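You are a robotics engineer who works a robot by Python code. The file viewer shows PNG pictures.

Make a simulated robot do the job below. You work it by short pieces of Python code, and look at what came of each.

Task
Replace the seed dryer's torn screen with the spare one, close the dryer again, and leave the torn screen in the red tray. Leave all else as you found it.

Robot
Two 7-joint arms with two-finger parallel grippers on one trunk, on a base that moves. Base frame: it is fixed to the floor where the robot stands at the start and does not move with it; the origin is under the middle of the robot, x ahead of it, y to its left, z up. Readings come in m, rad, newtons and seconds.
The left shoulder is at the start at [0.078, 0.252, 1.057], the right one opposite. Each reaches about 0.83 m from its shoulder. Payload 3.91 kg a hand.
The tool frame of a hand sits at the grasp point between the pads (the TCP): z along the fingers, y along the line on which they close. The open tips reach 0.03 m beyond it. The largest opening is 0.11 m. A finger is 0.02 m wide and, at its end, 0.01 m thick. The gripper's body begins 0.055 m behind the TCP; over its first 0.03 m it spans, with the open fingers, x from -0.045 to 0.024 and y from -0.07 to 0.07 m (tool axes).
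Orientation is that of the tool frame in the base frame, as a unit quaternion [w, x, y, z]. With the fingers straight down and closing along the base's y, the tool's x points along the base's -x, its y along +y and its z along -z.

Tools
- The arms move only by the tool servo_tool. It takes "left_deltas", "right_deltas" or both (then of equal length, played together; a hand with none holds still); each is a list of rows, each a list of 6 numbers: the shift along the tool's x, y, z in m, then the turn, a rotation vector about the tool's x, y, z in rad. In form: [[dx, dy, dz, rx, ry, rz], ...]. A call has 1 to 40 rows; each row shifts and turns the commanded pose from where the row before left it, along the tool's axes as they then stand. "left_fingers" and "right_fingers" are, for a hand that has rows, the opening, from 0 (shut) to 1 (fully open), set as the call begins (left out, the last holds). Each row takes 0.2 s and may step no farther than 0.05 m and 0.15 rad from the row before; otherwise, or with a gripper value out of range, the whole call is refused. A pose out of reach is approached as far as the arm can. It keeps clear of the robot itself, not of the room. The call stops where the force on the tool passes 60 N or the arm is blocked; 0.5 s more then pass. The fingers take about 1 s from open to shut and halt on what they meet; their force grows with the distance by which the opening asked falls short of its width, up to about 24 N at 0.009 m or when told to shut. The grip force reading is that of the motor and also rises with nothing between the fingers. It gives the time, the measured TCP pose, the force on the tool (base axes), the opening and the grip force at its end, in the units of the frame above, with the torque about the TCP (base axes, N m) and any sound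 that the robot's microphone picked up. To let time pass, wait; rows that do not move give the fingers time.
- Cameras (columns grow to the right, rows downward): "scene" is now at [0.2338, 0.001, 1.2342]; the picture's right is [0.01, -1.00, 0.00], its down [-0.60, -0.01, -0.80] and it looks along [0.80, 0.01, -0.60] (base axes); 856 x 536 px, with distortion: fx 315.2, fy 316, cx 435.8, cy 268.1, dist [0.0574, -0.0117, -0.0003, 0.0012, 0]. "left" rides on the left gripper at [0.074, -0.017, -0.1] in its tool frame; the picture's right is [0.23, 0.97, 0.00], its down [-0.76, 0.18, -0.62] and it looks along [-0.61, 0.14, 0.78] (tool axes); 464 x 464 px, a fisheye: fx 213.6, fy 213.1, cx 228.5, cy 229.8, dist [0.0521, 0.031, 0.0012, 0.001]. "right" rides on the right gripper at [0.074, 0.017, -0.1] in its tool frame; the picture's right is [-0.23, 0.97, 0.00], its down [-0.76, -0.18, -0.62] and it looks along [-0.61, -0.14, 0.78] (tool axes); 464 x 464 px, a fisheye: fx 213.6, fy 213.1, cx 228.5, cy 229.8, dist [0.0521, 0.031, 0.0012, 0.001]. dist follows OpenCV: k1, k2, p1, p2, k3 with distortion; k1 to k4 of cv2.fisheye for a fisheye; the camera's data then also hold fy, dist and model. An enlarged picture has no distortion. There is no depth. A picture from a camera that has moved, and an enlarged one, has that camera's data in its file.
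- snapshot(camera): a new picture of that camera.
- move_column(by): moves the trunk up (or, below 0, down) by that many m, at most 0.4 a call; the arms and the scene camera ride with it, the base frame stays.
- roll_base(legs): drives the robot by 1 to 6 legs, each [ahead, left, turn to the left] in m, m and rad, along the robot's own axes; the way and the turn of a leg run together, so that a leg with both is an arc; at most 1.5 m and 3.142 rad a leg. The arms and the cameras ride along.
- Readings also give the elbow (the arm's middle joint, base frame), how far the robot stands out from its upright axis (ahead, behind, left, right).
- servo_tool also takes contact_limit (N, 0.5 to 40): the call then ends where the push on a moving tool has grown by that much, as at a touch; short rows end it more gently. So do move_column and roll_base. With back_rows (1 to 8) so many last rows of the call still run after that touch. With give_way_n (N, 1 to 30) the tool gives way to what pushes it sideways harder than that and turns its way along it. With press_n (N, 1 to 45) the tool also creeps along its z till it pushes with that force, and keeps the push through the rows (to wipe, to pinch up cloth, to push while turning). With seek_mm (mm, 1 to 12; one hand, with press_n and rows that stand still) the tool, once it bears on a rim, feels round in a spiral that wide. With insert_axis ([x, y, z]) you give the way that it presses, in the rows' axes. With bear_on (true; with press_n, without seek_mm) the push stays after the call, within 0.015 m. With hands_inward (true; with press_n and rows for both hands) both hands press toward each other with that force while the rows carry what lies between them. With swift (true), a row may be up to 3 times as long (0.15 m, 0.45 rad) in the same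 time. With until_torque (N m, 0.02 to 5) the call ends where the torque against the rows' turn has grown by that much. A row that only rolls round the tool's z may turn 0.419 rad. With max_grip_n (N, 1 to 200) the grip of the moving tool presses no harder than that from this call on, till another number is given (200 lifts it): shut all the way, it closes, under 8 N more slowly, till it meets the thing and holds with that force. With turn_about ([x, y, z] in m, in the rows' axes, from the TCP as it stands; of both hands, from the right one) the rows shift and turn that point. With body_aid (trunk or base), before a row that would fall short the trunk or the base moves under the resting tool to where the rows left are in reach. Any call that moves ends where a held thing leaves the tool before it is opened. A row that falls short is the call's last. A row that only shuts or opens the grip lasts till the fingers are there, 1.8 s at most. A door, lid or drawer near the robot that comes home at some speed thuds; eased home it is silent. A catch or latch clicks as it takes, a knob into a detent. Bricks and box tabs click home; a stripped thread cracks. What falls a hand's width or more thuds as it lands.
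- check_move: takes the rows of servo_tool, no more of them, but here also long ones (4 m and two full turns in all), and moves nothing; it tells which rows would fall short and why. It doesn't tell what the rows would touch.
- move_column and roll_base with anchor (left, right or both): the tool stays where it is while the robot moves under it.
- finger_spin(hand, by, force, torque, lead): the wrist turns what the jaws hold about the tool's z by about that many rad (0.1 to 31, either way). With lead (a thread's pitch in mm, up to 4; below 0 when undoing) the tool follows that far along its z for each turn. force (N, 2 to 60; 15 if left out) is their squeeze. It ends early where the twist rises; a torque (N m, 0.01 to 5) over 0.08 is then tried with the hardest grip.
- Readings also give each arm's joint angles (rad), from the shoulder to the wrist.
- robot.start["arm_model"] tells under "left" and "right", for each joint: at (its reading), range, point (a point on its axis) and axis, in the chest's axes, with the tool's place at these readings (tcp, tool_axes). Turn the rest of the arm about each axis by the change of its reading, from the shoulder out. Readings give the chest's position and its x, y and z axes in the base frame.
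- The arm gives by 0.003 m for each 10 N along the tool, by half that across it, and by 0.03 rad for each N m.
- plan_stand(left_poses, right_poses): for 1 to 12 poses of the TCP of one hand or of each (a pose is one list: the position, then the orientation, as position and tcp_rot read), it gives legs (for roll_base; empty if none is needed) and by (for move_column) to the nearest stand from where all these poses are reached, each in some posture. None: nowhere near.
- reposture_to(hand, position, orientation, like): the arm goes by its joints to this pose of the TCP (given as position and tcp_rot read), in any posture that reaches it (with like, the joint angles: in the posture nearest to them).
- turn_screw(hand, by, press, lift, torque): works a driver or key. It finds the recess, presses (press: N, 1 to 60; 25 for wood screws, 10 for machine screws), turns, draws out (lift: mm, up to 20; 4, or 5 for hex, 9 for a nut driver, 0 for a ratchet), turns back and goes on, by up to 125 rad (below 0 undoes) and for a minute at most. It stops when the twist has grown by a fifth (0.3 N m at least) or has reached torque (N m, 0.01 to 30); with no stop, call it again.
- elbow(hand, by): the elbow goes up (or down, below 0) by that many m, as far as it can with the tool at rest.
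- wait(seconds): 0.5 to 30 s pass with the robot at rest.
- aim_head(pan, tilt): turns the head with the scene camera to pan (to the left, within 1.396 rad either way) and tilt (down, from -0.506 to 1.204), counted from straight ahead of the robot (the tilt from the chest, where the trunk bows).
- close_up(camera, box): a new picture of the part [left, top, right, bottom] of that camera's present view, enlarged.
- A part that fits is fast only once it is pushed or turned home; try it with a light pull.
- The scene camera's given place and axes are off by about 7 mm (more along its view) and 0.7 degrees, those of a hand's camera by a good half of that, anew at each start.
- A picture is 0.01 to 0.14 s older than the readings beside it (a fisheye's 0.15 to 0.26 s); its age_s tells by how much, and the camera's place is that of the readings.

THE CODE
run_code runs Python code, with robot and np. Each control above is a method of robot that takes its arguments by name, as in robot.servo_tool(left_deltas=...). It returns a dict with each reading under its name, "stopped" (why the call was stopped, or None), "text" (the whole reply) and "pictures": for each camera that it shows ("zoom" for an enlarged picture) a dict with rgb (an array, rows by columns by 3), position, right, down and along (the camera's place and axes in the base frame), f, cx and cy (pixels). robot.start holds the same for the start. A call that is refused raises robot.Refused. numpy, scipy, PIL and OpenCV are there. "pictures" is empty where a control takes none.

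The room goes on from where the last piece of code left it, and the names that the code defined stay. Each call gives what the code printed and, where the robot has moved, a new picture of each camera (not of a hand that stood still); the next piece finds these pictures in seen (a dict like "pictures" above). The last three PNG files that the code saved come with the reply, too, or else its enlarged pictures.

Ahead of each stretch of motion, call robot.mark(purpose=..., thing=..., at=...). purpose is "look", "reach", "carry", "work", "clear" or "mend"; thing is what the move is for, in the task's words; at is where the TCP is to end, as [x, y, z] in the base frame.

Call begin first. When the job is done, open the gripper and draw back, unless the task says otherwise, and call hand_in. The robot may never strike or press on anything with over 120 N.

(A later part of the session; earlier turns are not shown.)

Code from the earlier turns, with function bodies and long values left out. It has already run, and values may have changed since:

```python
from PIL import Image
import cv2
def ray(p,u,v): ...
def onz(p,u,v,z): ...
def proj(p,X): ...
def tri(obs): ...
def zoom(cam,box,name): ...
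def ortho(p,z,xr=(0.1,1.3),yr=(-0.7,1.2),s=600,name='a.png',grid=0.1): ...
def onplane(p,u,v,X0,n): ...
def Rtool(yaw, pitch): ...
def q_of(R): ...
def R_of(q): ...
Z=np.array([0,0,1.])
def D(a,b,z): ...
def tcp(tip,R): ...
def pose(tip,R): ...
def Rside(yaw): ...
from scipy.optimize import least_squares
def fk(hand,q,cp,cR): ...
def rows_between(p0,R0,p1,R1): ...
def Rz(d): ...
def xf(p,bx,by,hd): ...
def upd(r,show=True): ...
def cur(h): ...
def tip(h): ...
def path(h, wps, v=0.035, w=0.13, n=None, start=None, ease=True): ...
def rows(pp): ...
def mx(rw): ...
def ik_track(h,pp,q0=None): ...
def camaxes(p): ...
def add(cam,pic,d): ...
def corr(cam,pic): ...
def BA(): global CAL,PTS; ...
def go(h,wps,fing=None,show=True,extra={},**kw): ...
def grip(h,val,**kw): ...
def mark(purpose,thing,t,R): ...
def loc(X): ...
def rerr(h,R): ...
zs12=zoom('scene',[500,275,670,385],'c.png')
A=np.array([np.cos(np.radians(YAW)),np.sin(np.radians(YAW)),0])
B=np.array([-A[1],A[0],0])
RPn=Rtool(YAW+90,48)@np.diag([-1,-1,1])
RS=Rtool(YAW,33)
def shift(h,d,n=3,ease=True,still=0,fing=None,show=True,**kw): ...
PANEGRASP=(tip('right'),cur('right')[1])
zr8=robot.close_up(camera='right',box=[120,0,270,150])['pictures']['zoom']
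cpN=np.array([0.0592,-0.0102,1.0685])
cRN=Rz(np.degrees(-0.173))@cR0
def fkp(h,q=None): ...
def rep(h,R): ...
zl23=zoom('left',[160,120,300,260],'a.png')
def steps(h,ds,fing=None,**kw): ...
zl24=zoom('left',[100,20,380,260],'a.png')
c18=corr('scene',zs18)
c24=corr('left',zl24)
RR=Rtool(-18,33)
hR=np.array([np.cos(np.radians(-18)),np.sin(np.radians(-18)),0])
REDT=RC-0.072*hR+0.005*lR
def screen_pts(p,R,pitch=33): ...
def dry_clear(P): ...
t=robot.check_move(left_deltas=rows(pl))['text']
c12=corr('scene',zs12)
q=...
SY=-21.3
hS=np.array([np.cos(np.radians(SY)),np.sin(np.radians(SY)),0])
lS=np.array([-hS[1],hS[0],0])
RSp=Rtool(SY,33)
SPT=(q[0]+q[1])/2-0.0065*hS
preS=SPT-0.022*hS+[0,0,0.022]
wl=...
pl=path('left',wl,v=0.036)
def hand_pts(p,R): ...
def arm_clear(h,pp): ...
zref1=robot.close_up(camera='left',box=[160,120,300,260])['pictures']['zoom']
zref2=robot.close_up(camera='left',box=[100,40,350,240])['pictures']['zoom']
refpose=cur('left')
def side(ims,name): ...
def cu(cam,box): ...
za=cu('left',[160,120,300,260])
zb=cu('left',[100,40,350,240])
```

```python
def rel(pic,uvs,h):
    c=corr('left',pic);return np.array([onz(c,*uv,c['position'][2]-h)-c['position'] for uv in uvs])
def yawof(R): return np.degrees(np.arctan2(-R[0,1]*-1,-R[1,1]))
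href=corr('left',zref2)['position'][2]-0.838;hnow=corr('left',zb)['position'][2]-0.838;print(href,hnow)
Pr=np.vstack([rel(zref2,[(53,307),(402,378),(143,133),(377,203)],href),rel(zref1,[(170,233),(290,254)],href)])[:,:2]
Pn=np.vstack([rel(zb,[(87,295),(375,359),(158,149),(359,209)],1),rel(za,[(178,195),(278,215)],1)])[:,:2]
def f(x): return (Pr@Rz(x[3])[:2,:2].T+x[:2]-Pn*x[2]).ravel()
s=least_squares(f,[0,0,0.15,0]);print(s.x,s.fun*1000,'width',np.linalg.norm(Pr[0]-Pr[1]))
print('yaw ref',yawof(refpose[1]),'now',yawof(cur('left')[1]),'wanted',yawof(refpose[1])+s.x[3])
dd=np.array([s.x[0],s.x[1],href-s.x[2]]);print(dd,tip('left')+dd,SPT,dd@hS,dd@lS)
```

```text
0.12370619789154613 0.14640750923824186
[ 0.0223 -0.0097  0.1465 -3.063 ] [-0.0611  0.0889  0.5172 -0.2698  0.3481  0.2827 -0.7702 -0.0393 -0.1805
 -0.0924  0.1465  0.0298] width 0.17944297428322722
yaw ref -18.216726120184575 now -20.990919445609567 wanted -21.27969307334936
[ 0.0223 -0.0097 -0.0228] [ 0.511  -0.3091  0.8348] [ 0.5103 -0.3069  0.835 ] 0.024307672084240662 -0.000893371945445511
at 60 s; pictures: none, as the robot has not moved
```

```python
r=shift('left',dd-0.0007*hS,n=5,show=False);print(tip('left'));rep('left',RSp)
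za=cu('left',[160,120,300,260]);zb=cu('left',[100,40,350,240])
side([zref1,za],'a.png');side([zref2,zb],'b.png')
```

```text
[ 0.5113 -0.308   0.834 ]
left loc [ 0.1068 -0.3502  0.834 ] fk [ 0.1065 -0.3492  0.8375] rerr [-0.0548 -0.0244  0.1563] fk [ 0.0614 -0.0172  0.2785] F [-0.0032  0.2828 -0.8   ] T [-0.0353 -0.0075  0.02  ] w 0.049 None
at 61 s; pictures: scene, left, a.png, b.png
```

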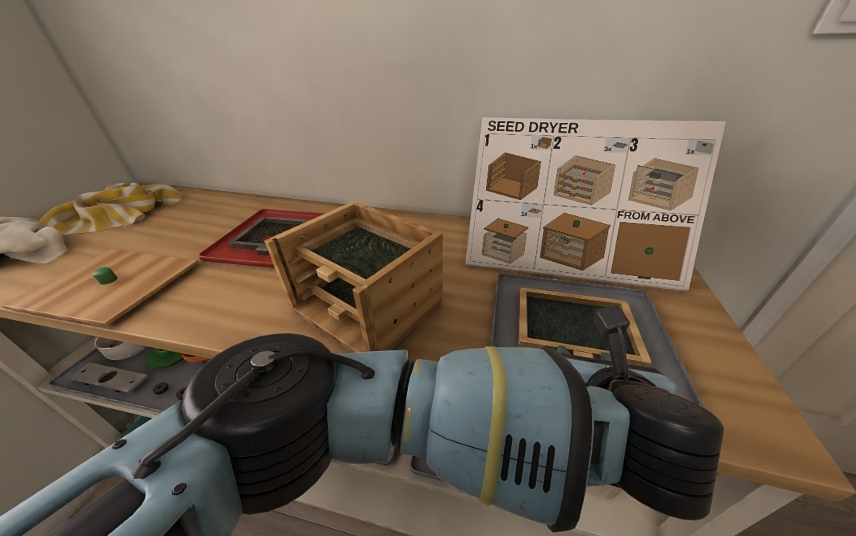

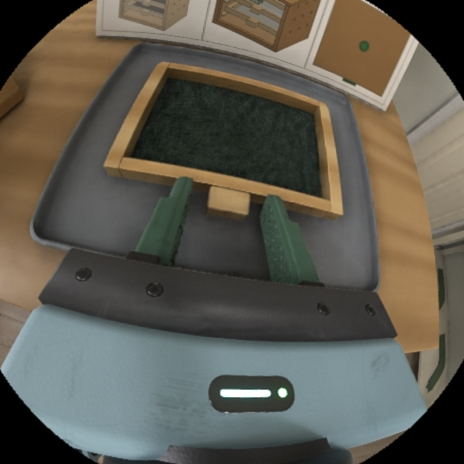

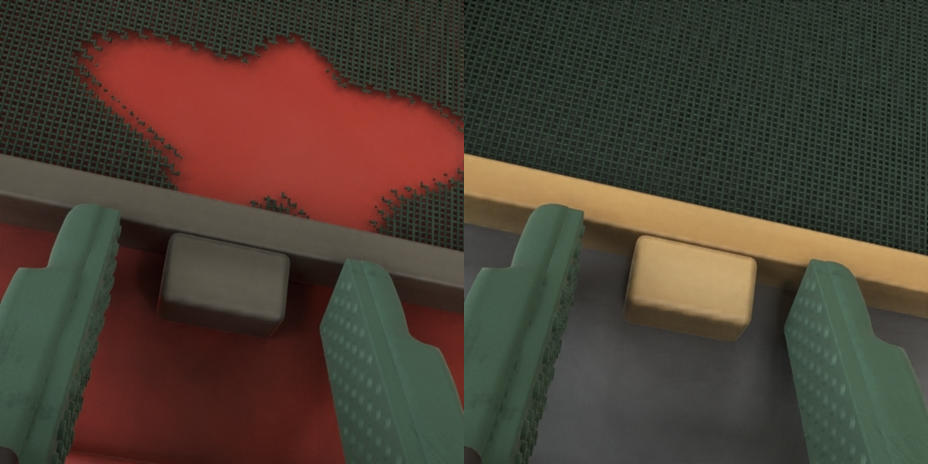

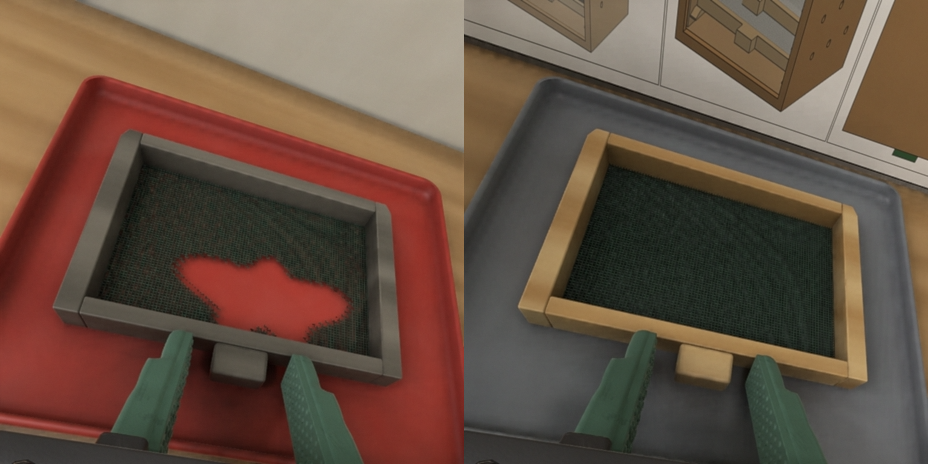

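```python
r=grip('left',0.0)
PREI=D(-0.247,-0.001,0.906)
wl=[(tip('left')+[0,0.003,0.05],RSp),([0.50,-0.20,0.995],Rtool(-26,33)),([0.49,-0.02,1.02],Rtool(-35,33)),(D(-0.245,-0.03,1.005),Rtool(-45,33)),(D(-0.257,-0.003,0.955),RS),(PREI,RS)]
pl=path('left',wl,v=0.028);print([round(float(dry_clear(screen_pts(*x))),3) for x in pl]);print(mx(rows(pl)),robot.check_move(left_deltas=rows(pl))['text'])
zb=cu('left',[100,40,350,240]);side([zref2,zb],'b.png')
```

```text
stopped: None t 61.5
left tip [ 0.5112 -0.3082  0.834 ] F [0.1, 1.2, 0.5] T [-0.01, -0.04, 0.03] w 0.027 g 23.5 q [1.923, -0.291, -1.676, 1.367, -2.766, 1.454, 1.592] el [0.3961, 0.0614, 0.984]
right tip [ 0.4408 -0.5613  1.1241] F [0.3, 0.0, -0.6] T [-0.01, 0.03, 0.04] w 0.0036 g 24.0 q [2.48, 1.358, -1.213, 1.822, -1.702, 1.595, -2.625] el [0.064, -0.5947, 1.0967]
base [-0.0037, 0.0, -0.173] chest [0.0605, -0.0111, 1.0655]
[0.139, 0.139, 0.138, 0.136, 0.129, 0.116, 0.098, 0.079, 0.062, 0.047, 0.035, 0.03, 0.033, 0.036, 0.038, 0.039, 0.039, 0.038, 0.037, 0.035, 0.032, 0.029, 0.028, 0.025, 0.027, 0.024, 0.02, 0.017]
(27, np.float64(0.031), np.float64(0.025)) left hand would fall short: row 18, 19, 20, 22, 23, 24 (row 18: joint 4 at its end (1 is at the shoulder); short by 0.028 m and 0.017 rad; another posture of the arm reaches the last pose; with body_aid the robot looks for a place from which the rows are in reach)
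at 62 s; pictures: scene, left, b.png
```

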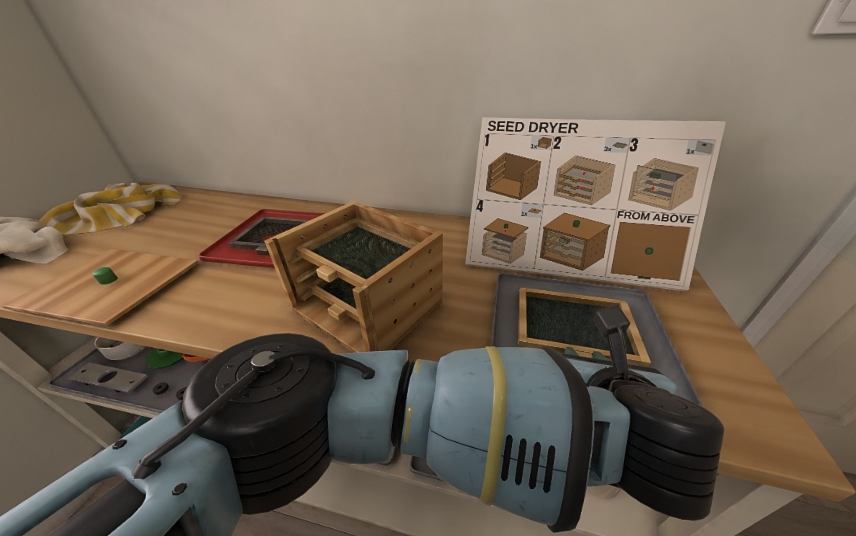

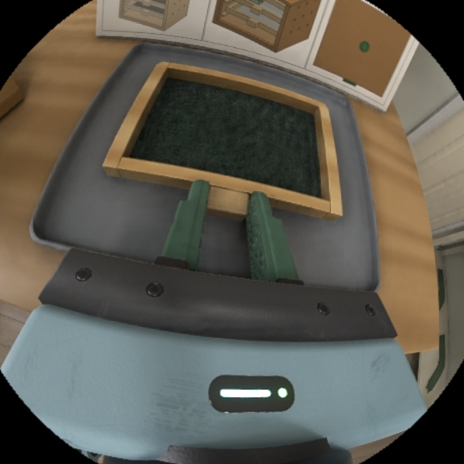

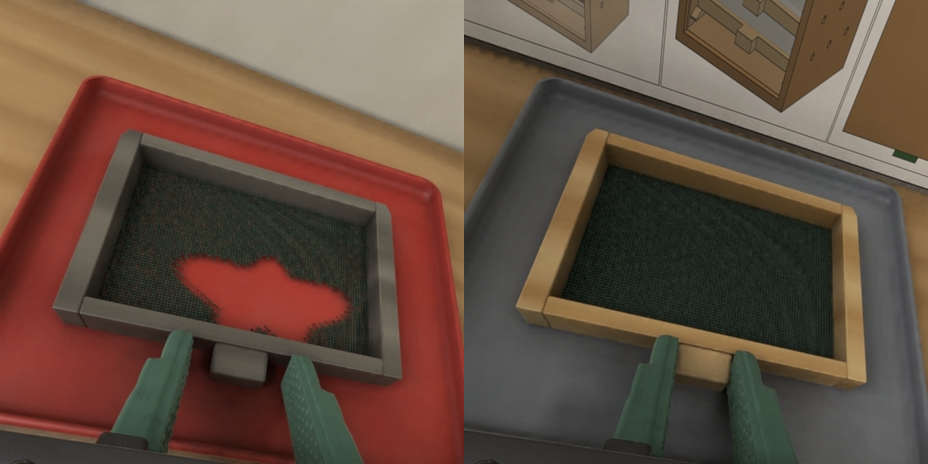

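```python
wl=[(tip('left')+[0,0.003,0.05],RSp),([0.52,-0.21,1.0],Rtool(-25,33)),([0.55,0.0,1.025],Rtool(-35,33)),(D(-0.222,0.005,1.02),Rtool(-45,33)),(D(-0.252,0.012,0.978),RS),(PREI,RS)]
pl=path('left',wl,v=0.026);print([round(float(dry_clear(screen_pts(*x))),3) for x in pl]);print(mx(rows(pl)),robot.check_move(left_deltas=rows(pl))['text'])
print([round(float(np.linalg.norm(p-0.19*R[:,2]-[0.119,0.235,1.057])),3) for p,R in pl])
```

```text
[0.139, 0.139, 0.138, 0.136, 0.13, 0.119, 0.103, 0.085, 0.067, 0.052, 0.04, 0.031, 0.034, 0.037, 0.04, 0.042, 0.043, 0.044, 0.044, 0.044, 0.043, 0.043, 0.042, 0.041, 0.039, 0.028, 0.021, 0.024, 0.023, 0.02, 0.017]
(30, np.float64(0.029), np.float64(0.025)) every row is in reach
[0.535, 0.533, 0.529, 0.524, 0.515, 0.501, 0.485, 0.469, 0.452, 0.436, 0.42, 0.403, 0.387, 0.371, 0.357, 0.344, 0.333, 0.323, 0.313, 0.306, 0.301, 0.299, 0.299, 0.302, 0.305, 0.302, 0.293, 0.287, 0.283, 0.281, 0.281]
at 62 s; pictures: scene
```

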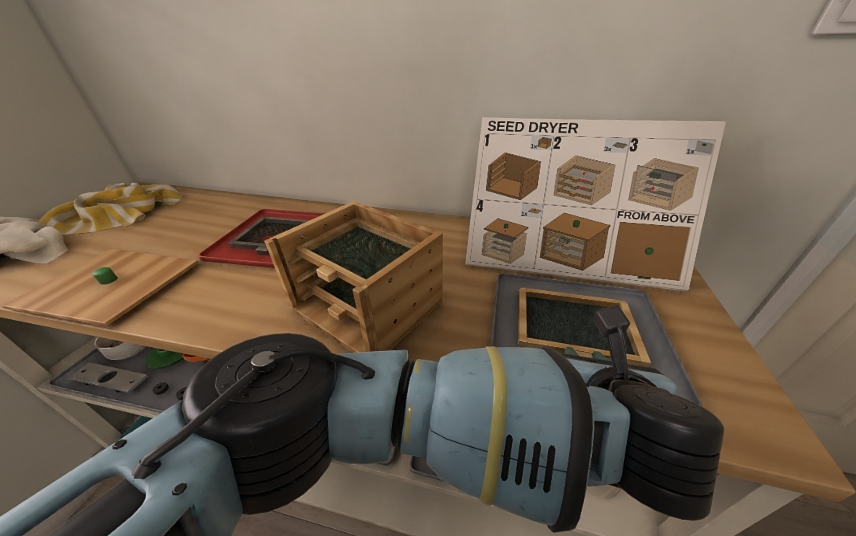

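```python
mark('carry','spare screen',PREI,RS)
r=upd(robot.servo_tool(left_deltas=rows(pl)));rep('left',RS)
zl25=cu('left',[100,20,380,260]);zs19=cu('scene',[130,230,400,420])
side([zl24,zl25],'a.png');side([zs19],'b.png')
```

```text
stopped: None t 67.9
left tip [0.5171 0.1887 0.9069] F [-0.8, -1.3, -1.0] T [0.03, 0.04, 0.01] w 0.0269 g 24.1 q [1.747, 1.606, -1.29, 2.419, -1.969, 0.525, 0.389] el [0.1979, 0.5598, 1.0562]
right tip [ 0.4409 -0.5613  1.1241] F [-0.6, -0.2, -0.8] T [-0.02, 0.03, -0.03] w 0.0036 g 24.0 q [2.482, 1.356, -1.211, 1.822, -1.7, 1.597, -2.627] el [0.064, -0.5947, 1.0967]
base [-0.0037, 0.0, -0.173] chest [0.0614, -0.0107, 1.0653]
left loc [-0.2443  0.0012  0.9069] fk [-0.2449  0.0007  0.911 ] rerr [-0.0776  0.2227 -0.0025] fk [-0.0556  0.0759 -0.1293] F [ 0.3704 -1.4808 -1.    ] T [-0.0076  0.0494  0.01  ] w 0.0269 None
at 68 s; pictures: scene, left, a.png, b.png
```

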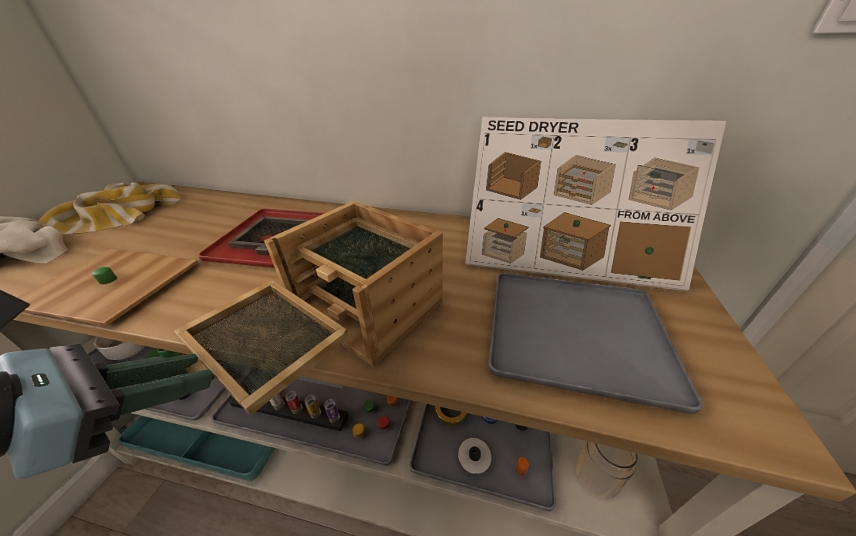

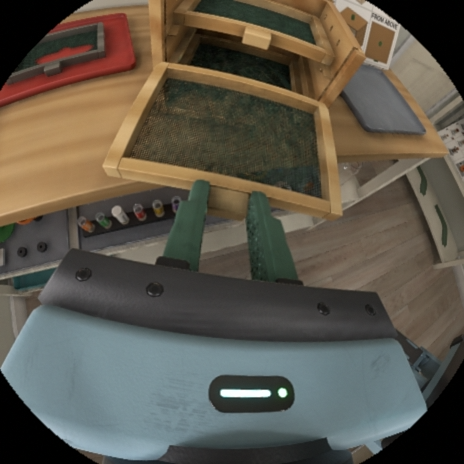

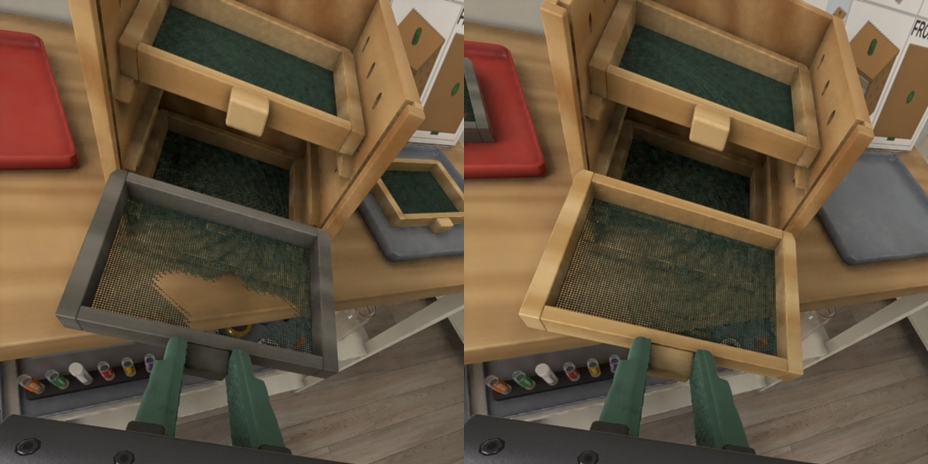

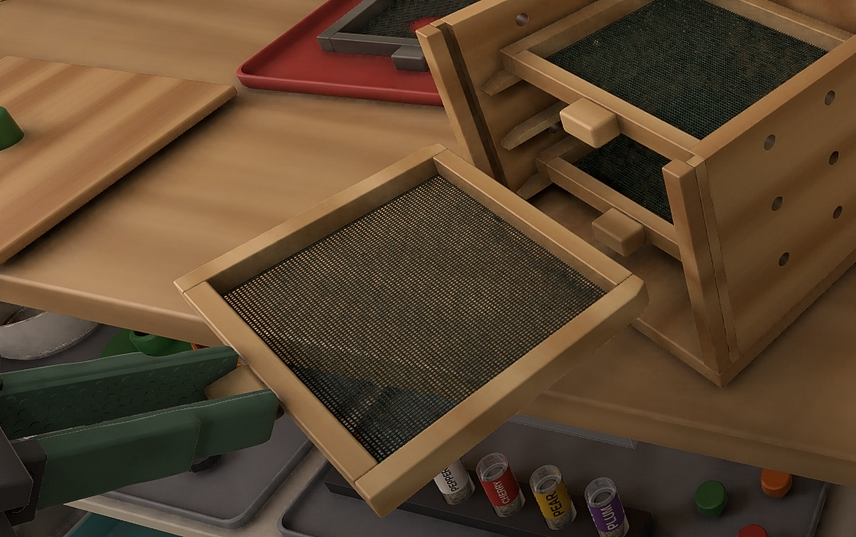

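```python
zl26=cu('left',[135,20,215,100]);zl27=cu('left',[285,50,365,130]);side([zl26,zl27],'a.png')
c19=corr('scene',zs19);c25=corr('left',zl25)
for n,a,b in [('FL',(173,280),(56,315)),('FR',(376,500),(339,373)),('BLseam',(446,149),(129,173)),('BRseam',(633,274),(319,230)),('topFR',(679,175),(409,130)),('postRin',(663,164),(390,123))]:
    X,e=tri([(c19,*a),(c25,*b)]);print(n,loc(X),e)
for n,a,b in [('topFR',(681,178),(425,113)),('postRin',(665,166),(405,106))]:
    X,e=tri([(c18,*a),(c24,*b)]);print('torn',n,loc(X),e)
```

```text
FL [-0.2385  0.0914  0.9099] [0.0012, 0.0012]
FR [-0.2388 -0.0898  0.9085] [0.0002, 0.0002]
BLseam [-0.1057  0.0807  0.9086] [0.0001, 0.0001]
BRseam [-0.1072 -0.079   0.9096] [0.0001, 0.0001]
topFR [-0.0874 -0.102   0.9692] [0.0003, 0.0003]
postRin [-0.0853 -0.089   0.9681] [0.0007, 0.0007]
torn topFR [-0.0878 -0.1032  0.9716] [0.0014, 0.0014]
torn postRin [-0.0857 -0.0904  0.9706] [0.0014, 0.0014]
at 68 s; pictures: a.png
```

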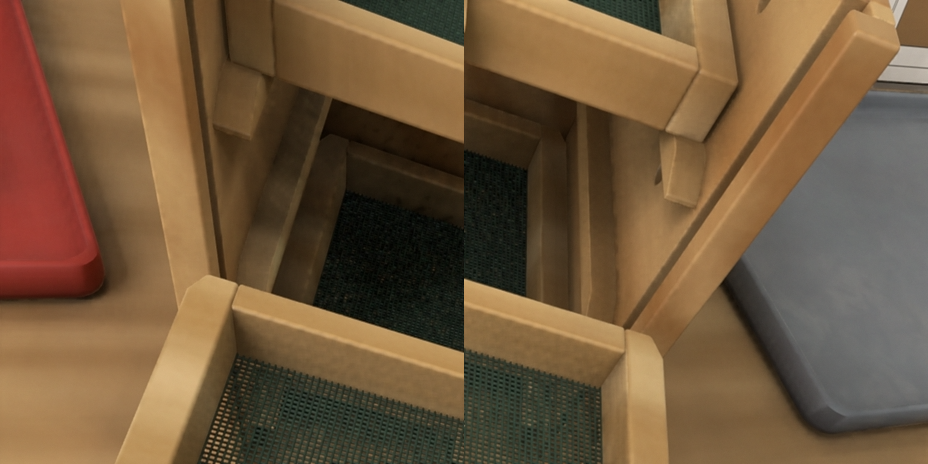

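```python
c26,c27=corr('left',zl26),corr('left',zl27)
print([loc(onplane(c26,*uv,D(-0.0745,0,0),A)) for uv in [(195,0),(226,275)]],[loc(onplane(c27,*uv,D(-0.0745,0,0),A)) for uv in [(381,3),(156,324)]])
print(loc(onplane(c26,239,285,D(-0.106,0,0),A)),loc(onplane(c27,161,328,D(-0.106,0,0),A)))
print(loc(onz(c26,239,285,0.909)),loc(onz(c27,161,328,0.909)))
```

```text
[array([-0.0745,  0.0921,  0.9446]), array([-0.0745,  0.0926,  0.8915])] [array([-0.0745, -0.0943,  0.9664]), array([-0.0745, -0.0919,  0.8902])]
[-0.106   0.0795  0.909 ] [-0.106  -0.0793  0.9087]
[-0.106   0.0795  0.909 ] [-0.1064 -0.0791  0.909 ]
at 68 s; pictures: none, as the robot has not moved
```

```python
mark('work','spare screen',D(-0.0595,0,0.9005),RS)
r=steps('left',[0.004*A-0.0003*B,0.008*A-0.0002*B]+[0.0119*A-0.0002*Z]*14,contact_limit=4.0);rep('left',RS)
zl28=cu('left',[160,120,300,260]);zs20=cu('scene',[285,255,375,325]);side([zl23,zl28],'a.png');side([zs20],'b.png')
```

```text
left loc [-0.0681  0.0007  0.9058] fk [-0.0679  0.0001  0.9096] rerr [0.0153 0.2618 0.0479] fk [ 0.021   0.184  -0.0837] F [ 0.8565 -0.6974 -1.7   ] T [-0.0356  0.0208  0.    ] w 0.0269 None
at 76 s; pictures: scene, left, a.png, b.png
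```

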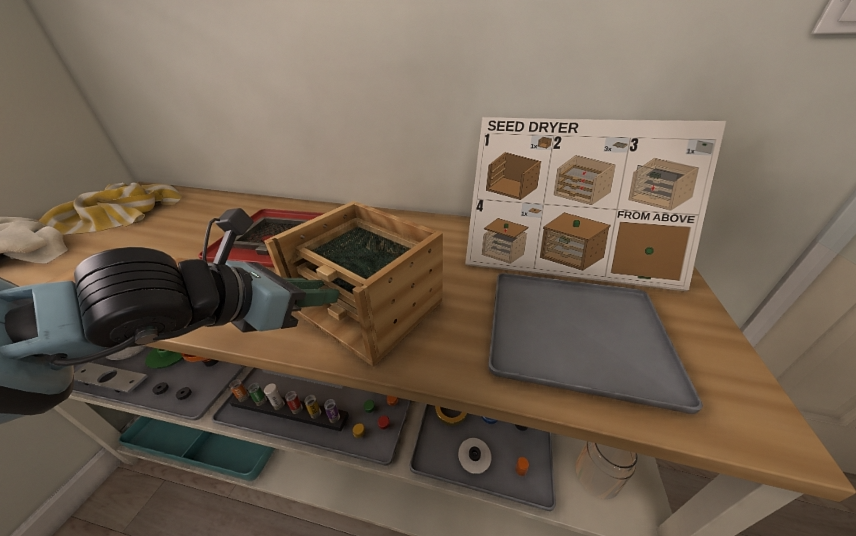

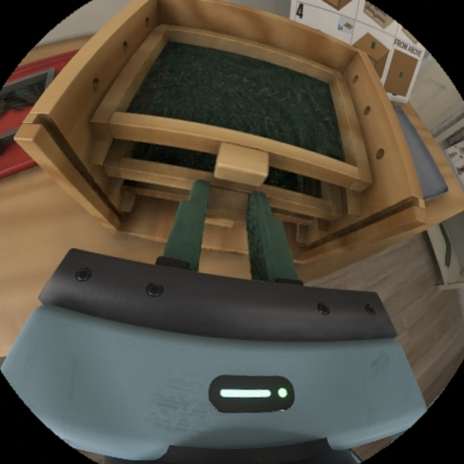

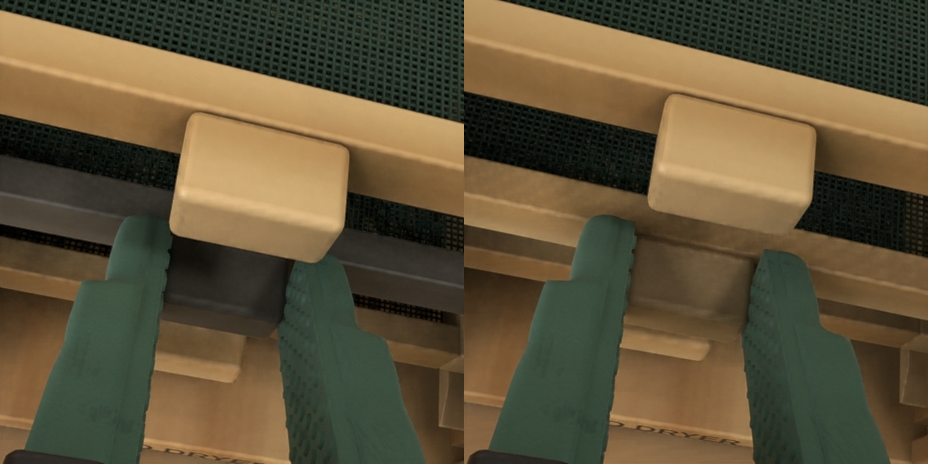

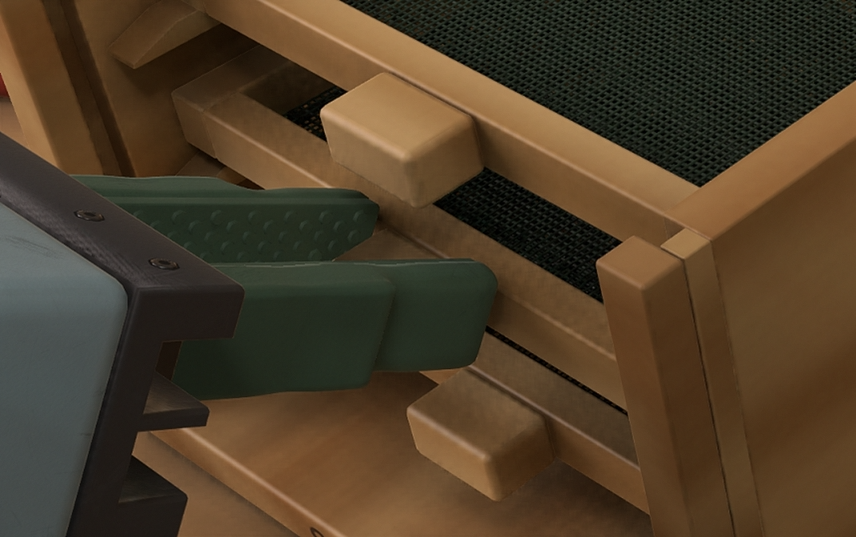

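```python
r=steps('left',[0.003*A-0.0005*B-0.0024*Z]*2+[0.0012*A]+[0.0006*A]*8,contact_limit=2.0);rep('left',RS)
zl28=cu('left',[160,120,300,260]);zs20=cu('scene',[285,255,375,325]);side([zl23,zl28],'a.png');side([zs20],'b.png')
z=zoom('left',[120,0,400,160],'c.png')
```

```text
left loc [-0.0577 -0.0007  0.9008] fk [-0.0592 -0.0016  0.9058] rerr [-0.0563  0.2909  0.1797] fk [-0.0083  0.1799 -0.0968] F [-0.2177  0.4925 -0.3   ] T [0.0063 0.0637 0.08  ] w 0.0269 stopped in row 7 (left hand): the force on the tool changed by as much as was asked; the commanded pose now lies on the row's line, as far along as the tool got
at 77 s; pictures: scene, left, a.png, b.png, c.png
```

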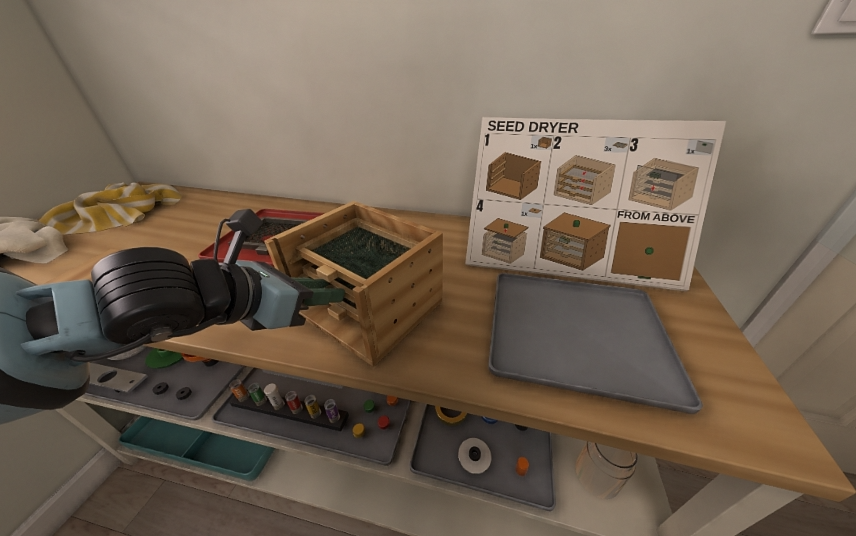

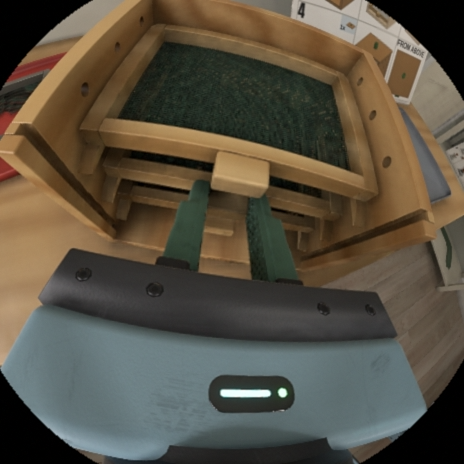

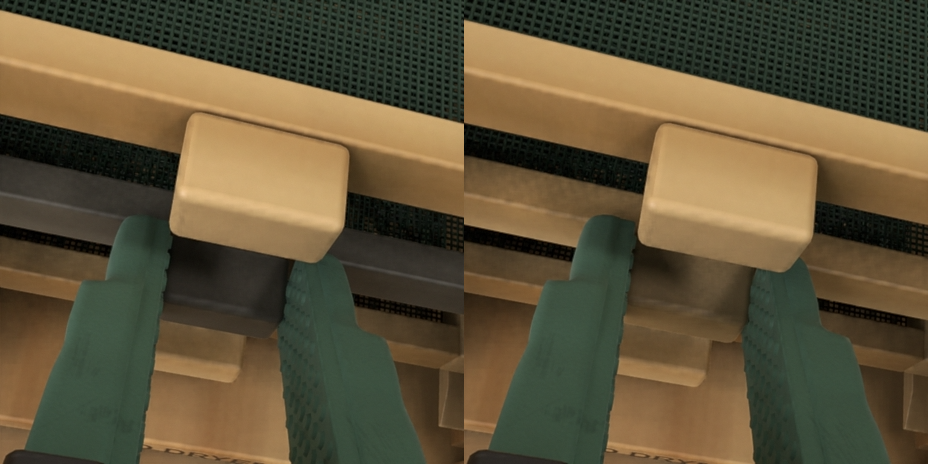

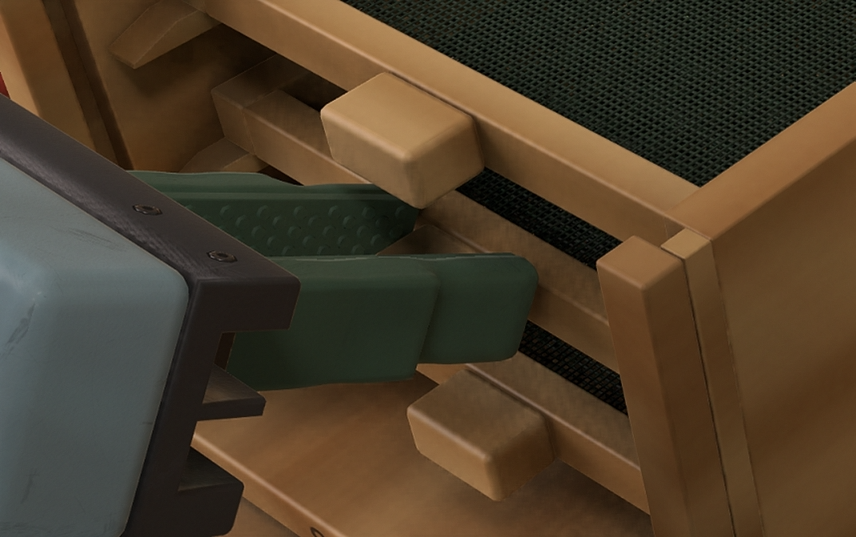

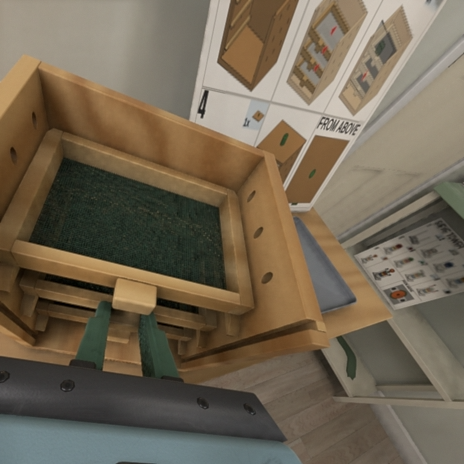

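```python
LST=D(-0.185,0.02,0.945)
mark('clear','spare screen',LST,RS)
r=steps('left',[-0.001*Z,0*Z,0*Z],fing=0.45);rep('left',RS)
PUP=D(-0.0775,0.008,1.113)
wr=[([0.565,-0.25,1.135],Rtool(15,48)@np.diag([-1,-1,1])),(PUP+[-0.005,-0.03,0.02],Rtool(40,48)@np.diag([-1,-1,1])),(PUP,PANEGRASP[1])]
pr=path('right',wr);pl=path('left',[(D(-0.10,-0.0007,0.903),RS),(LST,RS)],n=10)
rl=rows(pl);rr_=rows(pr);rl=rl+[[0]*6]*(len(rr_)-len(rl))
t=robot.check_move(left_deltas=rl,right_deltas=rr_)['text'];print(t)
if t.startswith('every'):
    mark('carry',"seed dryer's front pane",PUP,RPn)
    r=upd(robot.servo_tool(left_deltas=rl,right_deltas=rr_));rep('right',RPn);rep('left',RS)
    zs21=zoom('scene',[255,205,335,265],'a.png')
    zs22=zoom('scene',[320,255,400,315],'b.png')
    zr9=cu('right',[120,0,270,150]);side([zr8,zr9],'c.png')
```

```text
left loc [-0.0592 -0.0006  0.8988] fk [-0.0595 -0.0019  0.9033] rerr [-0.0563  0.2909  0.1797] fk [-0.1074  0.212  -0.0224] F [ 0.1446 -0.2812  0.3   ] T [-0.0567  0.0135  0.    ] w 0.0492 None
every row is in reach
stopped: None t 83.3
left tip [0.5731 0.1597 0.9455] F [-0.2, 0.2, 0.8] T [0.03, 0.02, -0.02] w 0.0492 g 0.0 q [1.89, 1.395, -1.262, 2.258, -1.88, 0.688, 0.372] el [0.2617, 0.5406, 1.042]
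right tip [0.6387 0.0757 1.1114] F [-0.2, -0.2, -1.5] T [0.03, -0.02, 0.01] w 0.0036 g 23.8 q [2.419, -0.126, -1.239, 0.967, -1.646, 1.246, -2.944] el [0.3536, -0.2441, 1.1533]
base [-0.0037, 0.0, -0.173] chest [0.0599, -0.0116, 1.0663]
right loc [-0.0784  0.0091  1.1114] fk [-0.0782  0.0087  1.1148] rerr [ 0.1351 -0.1577  0.1959] fk [ 0.1416 -0.2064  0.1488] F [ 0.0032 -0.2828 -1.5   ] T [0.0353 0.0075 0.01  ] w 0.0036 None
left loc [-0.1844  0.021   0.9455] fk [-0.1848  0.0206  0.9495] rerr [ 0.2756 -0.075  -0.1522] fk [ 0.2868 -0.1168  0.0678] F [-0.2828 -0.0032  0.8   ] T [ 0.0067  0.0354 -0.02  ] w 0.0492 None
at 83 s; pictures: scene, right, left, a.png, b.png, c.png
```

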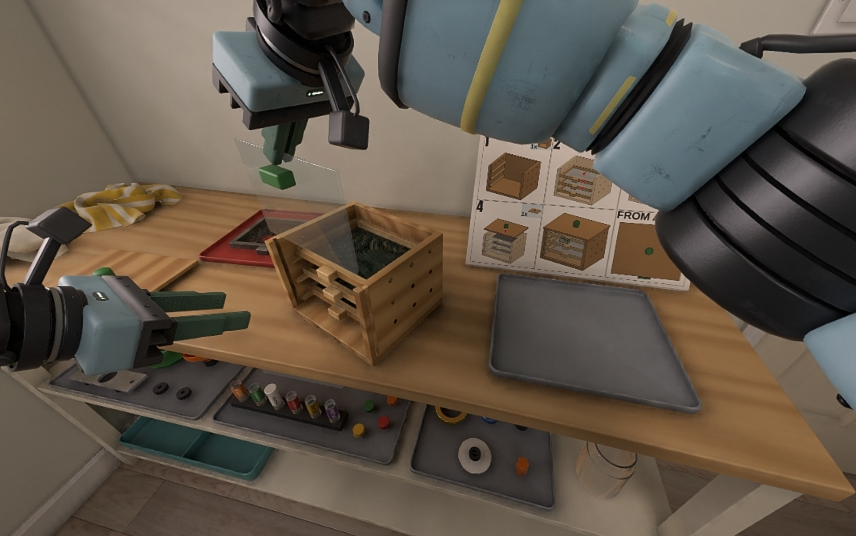

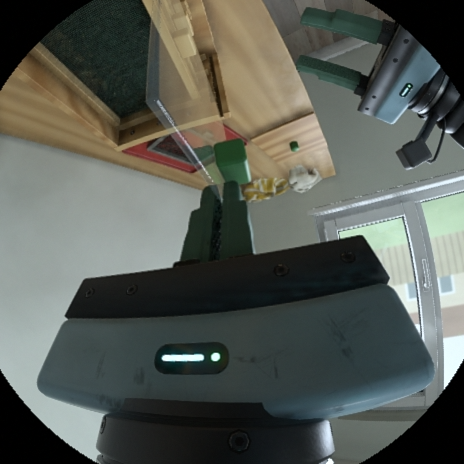

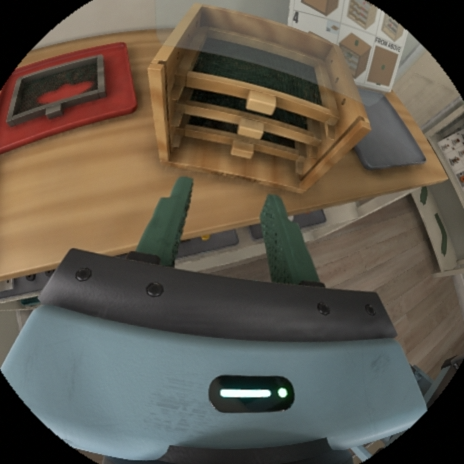

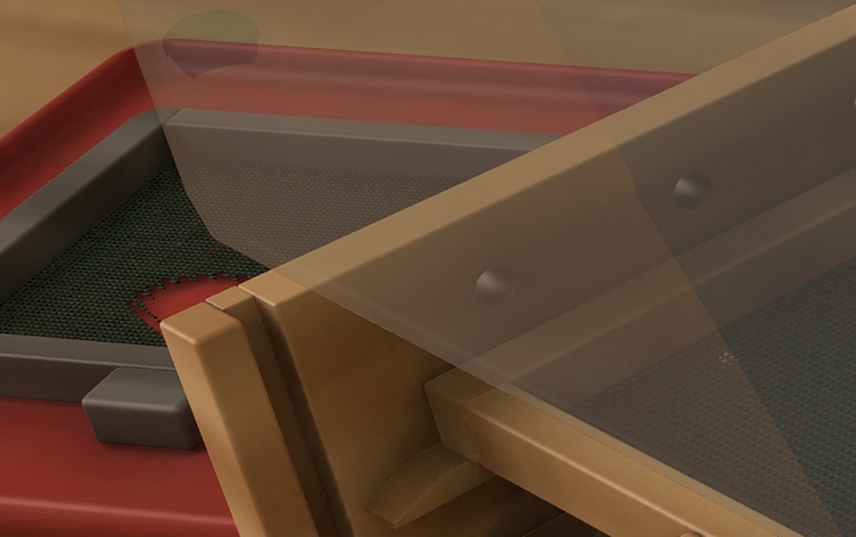

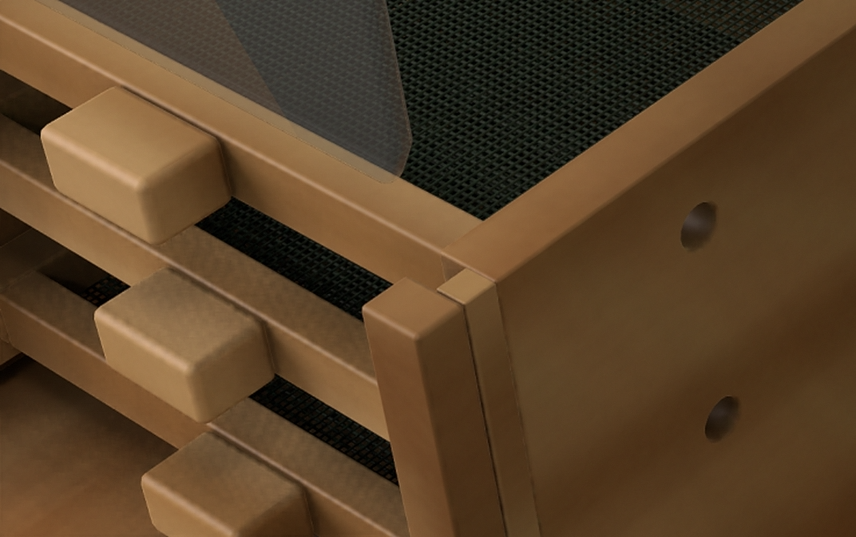

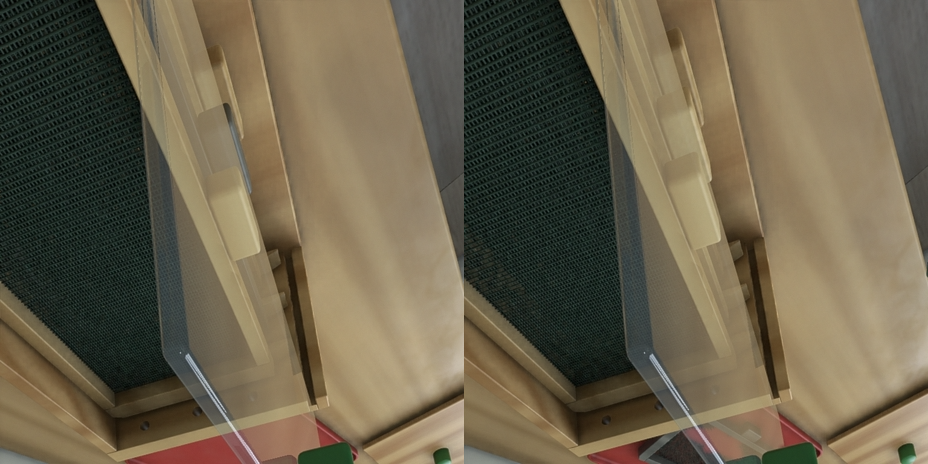

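```python
zl29=cu('left',[135,20,205,90]);zl30=cu('left',[315,75,385,145])
def enh(p,s=2):
    im=cv2.resize(p['rgb'],None,fx=s,fy=s,interpolation=cv2.INTER_CUBIC).astype(float);lo,hi=np.percentile(im,[1,99.5]);return np.clip((im-lo)/(hi-lo)*255,0,255).astype(np.uint8)
side([enh(zl29)],'a.png');side([enh(zl30)],'b.png')
zr10=cu('right',[180,75,250,145]);side([enh(zr10)],'c.png')
```

```text
at 83 s; pictures: a.png, b.png, c.png
```

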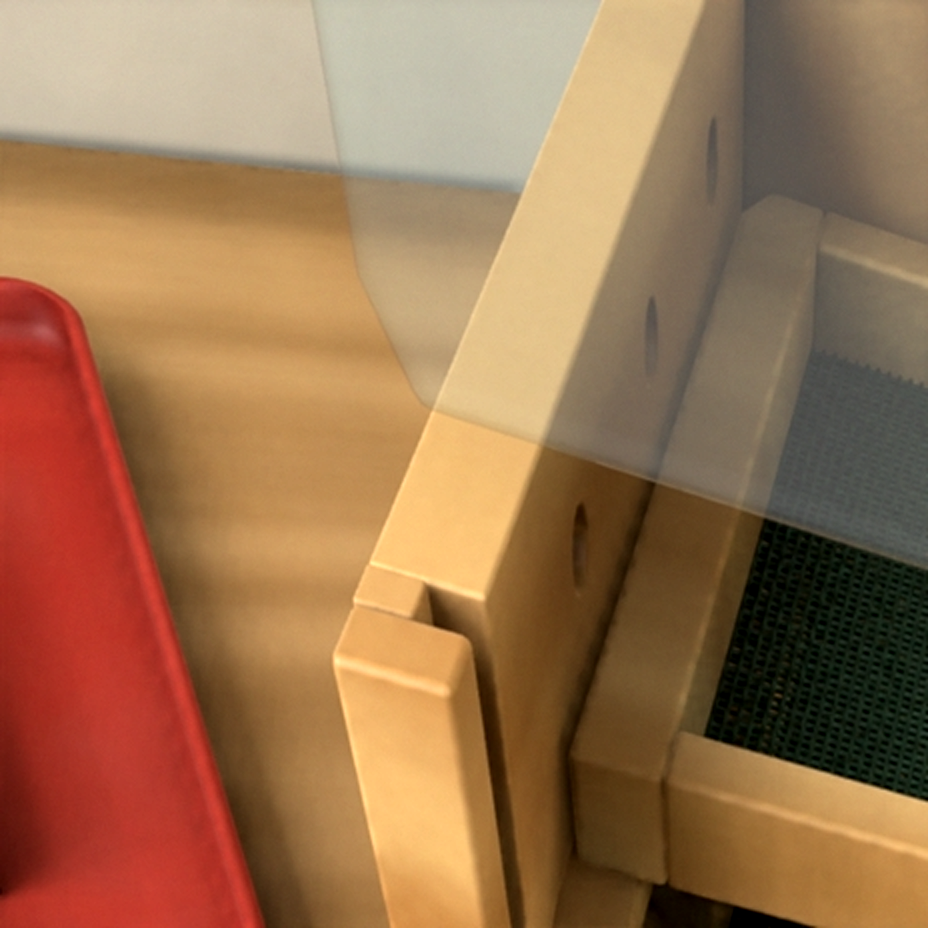

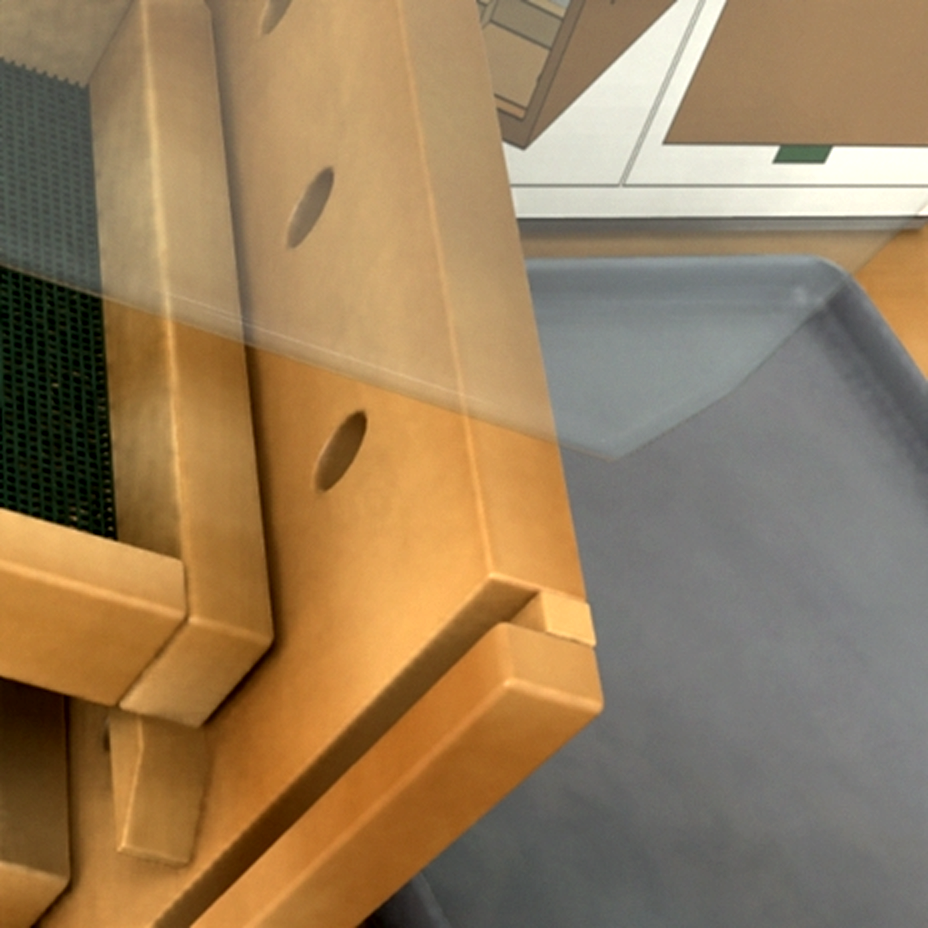

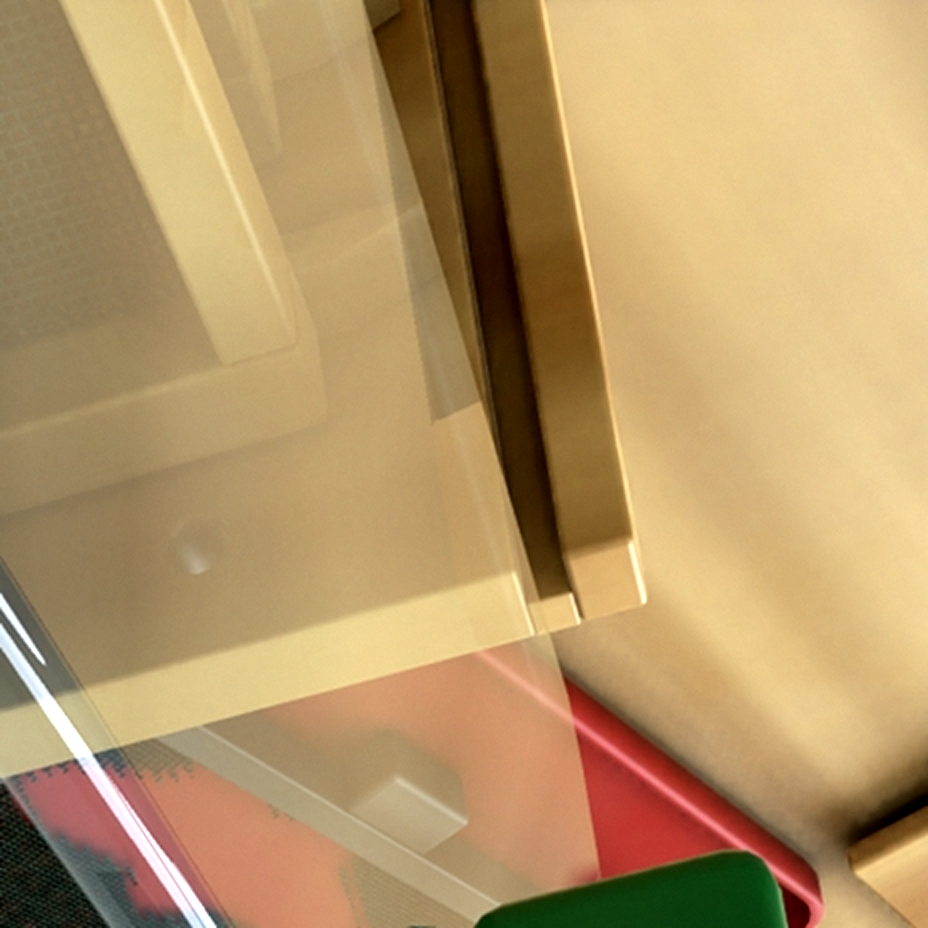

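```python
c21,c22s=corr('scene',zs21),corr('scene',zs22);c29,c30=corr('left',zl29),corr('left',zl30)
for n,s_,a,l_,b in [('pane L',c21,(217,240),c29,(423,404)),('groove L front',c21,(224,310),c29,(412,616)),('groove L back',c21,(256,295),c29,(428,581)),('pane R',c22s,(390,183),c30,(613,460)),('groove R front',c22s,(436,290),c30,(547,631)),('groove R back',c22s,(466,268),c30,(541,590))]:
    X,e=tri([(s_,*a),(l_,b[0]/2-0.25,b[1]/2-0.25)]);print(n,loc(X),e)
```

```text
pane L [-0.0787  0.0954  0.9851] [0.0012, 0.0012]
groove L front [-0.08    0.0995  0.9695] [0.0004, 0.0004]
groove L back [-0.074   0.0994  0.9695] [0.0003, 0.0003]
pane R [-0.0784 -0.0904  0.9841] [0.0004, 0.0004]
groove R front [-0.08   -0.0983  0.9694] [0.0001, 0.0001]
groove R back [-0.0743 -0.0983  0.9695] [0.0001, 0.0001]
at 83 s; pictures: none, as the robot has not moved
```

```python
mark('work',"seed dryer's front pane",PANEGRASP[0],RPn)
r=steps('right',[-0.0045*Z-0.0007*B+0.0001*A]*2+[-0.002*Z]*10,contact_limit=2.0);rep('right',RPn)
zs21=zoom('scene',[255,205,335,265],'a.png')
zs22=zoom('scene',[320,255,400,315],'b.png')
zl29=cu('left',[135,20,205,90]);zl30=cu('left',[315,75,385,145]);side([zl29,zl30],'c.png')
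```

```text
right loc [-0.0779  0.0076  1.0818] fk [-0.0798  0.0073  1.0867] rerr [ 0.0566 -0.2411  0.1174] fk [ 0.079  -0.3167  0.3186] F [ 0.0048 -0.4242 -0.8   ] T [-0.0286  0.028  -0.03  ] w 0.0036 None
at 86 s; pictures: scene, right, a.png, b.png, c.png
```

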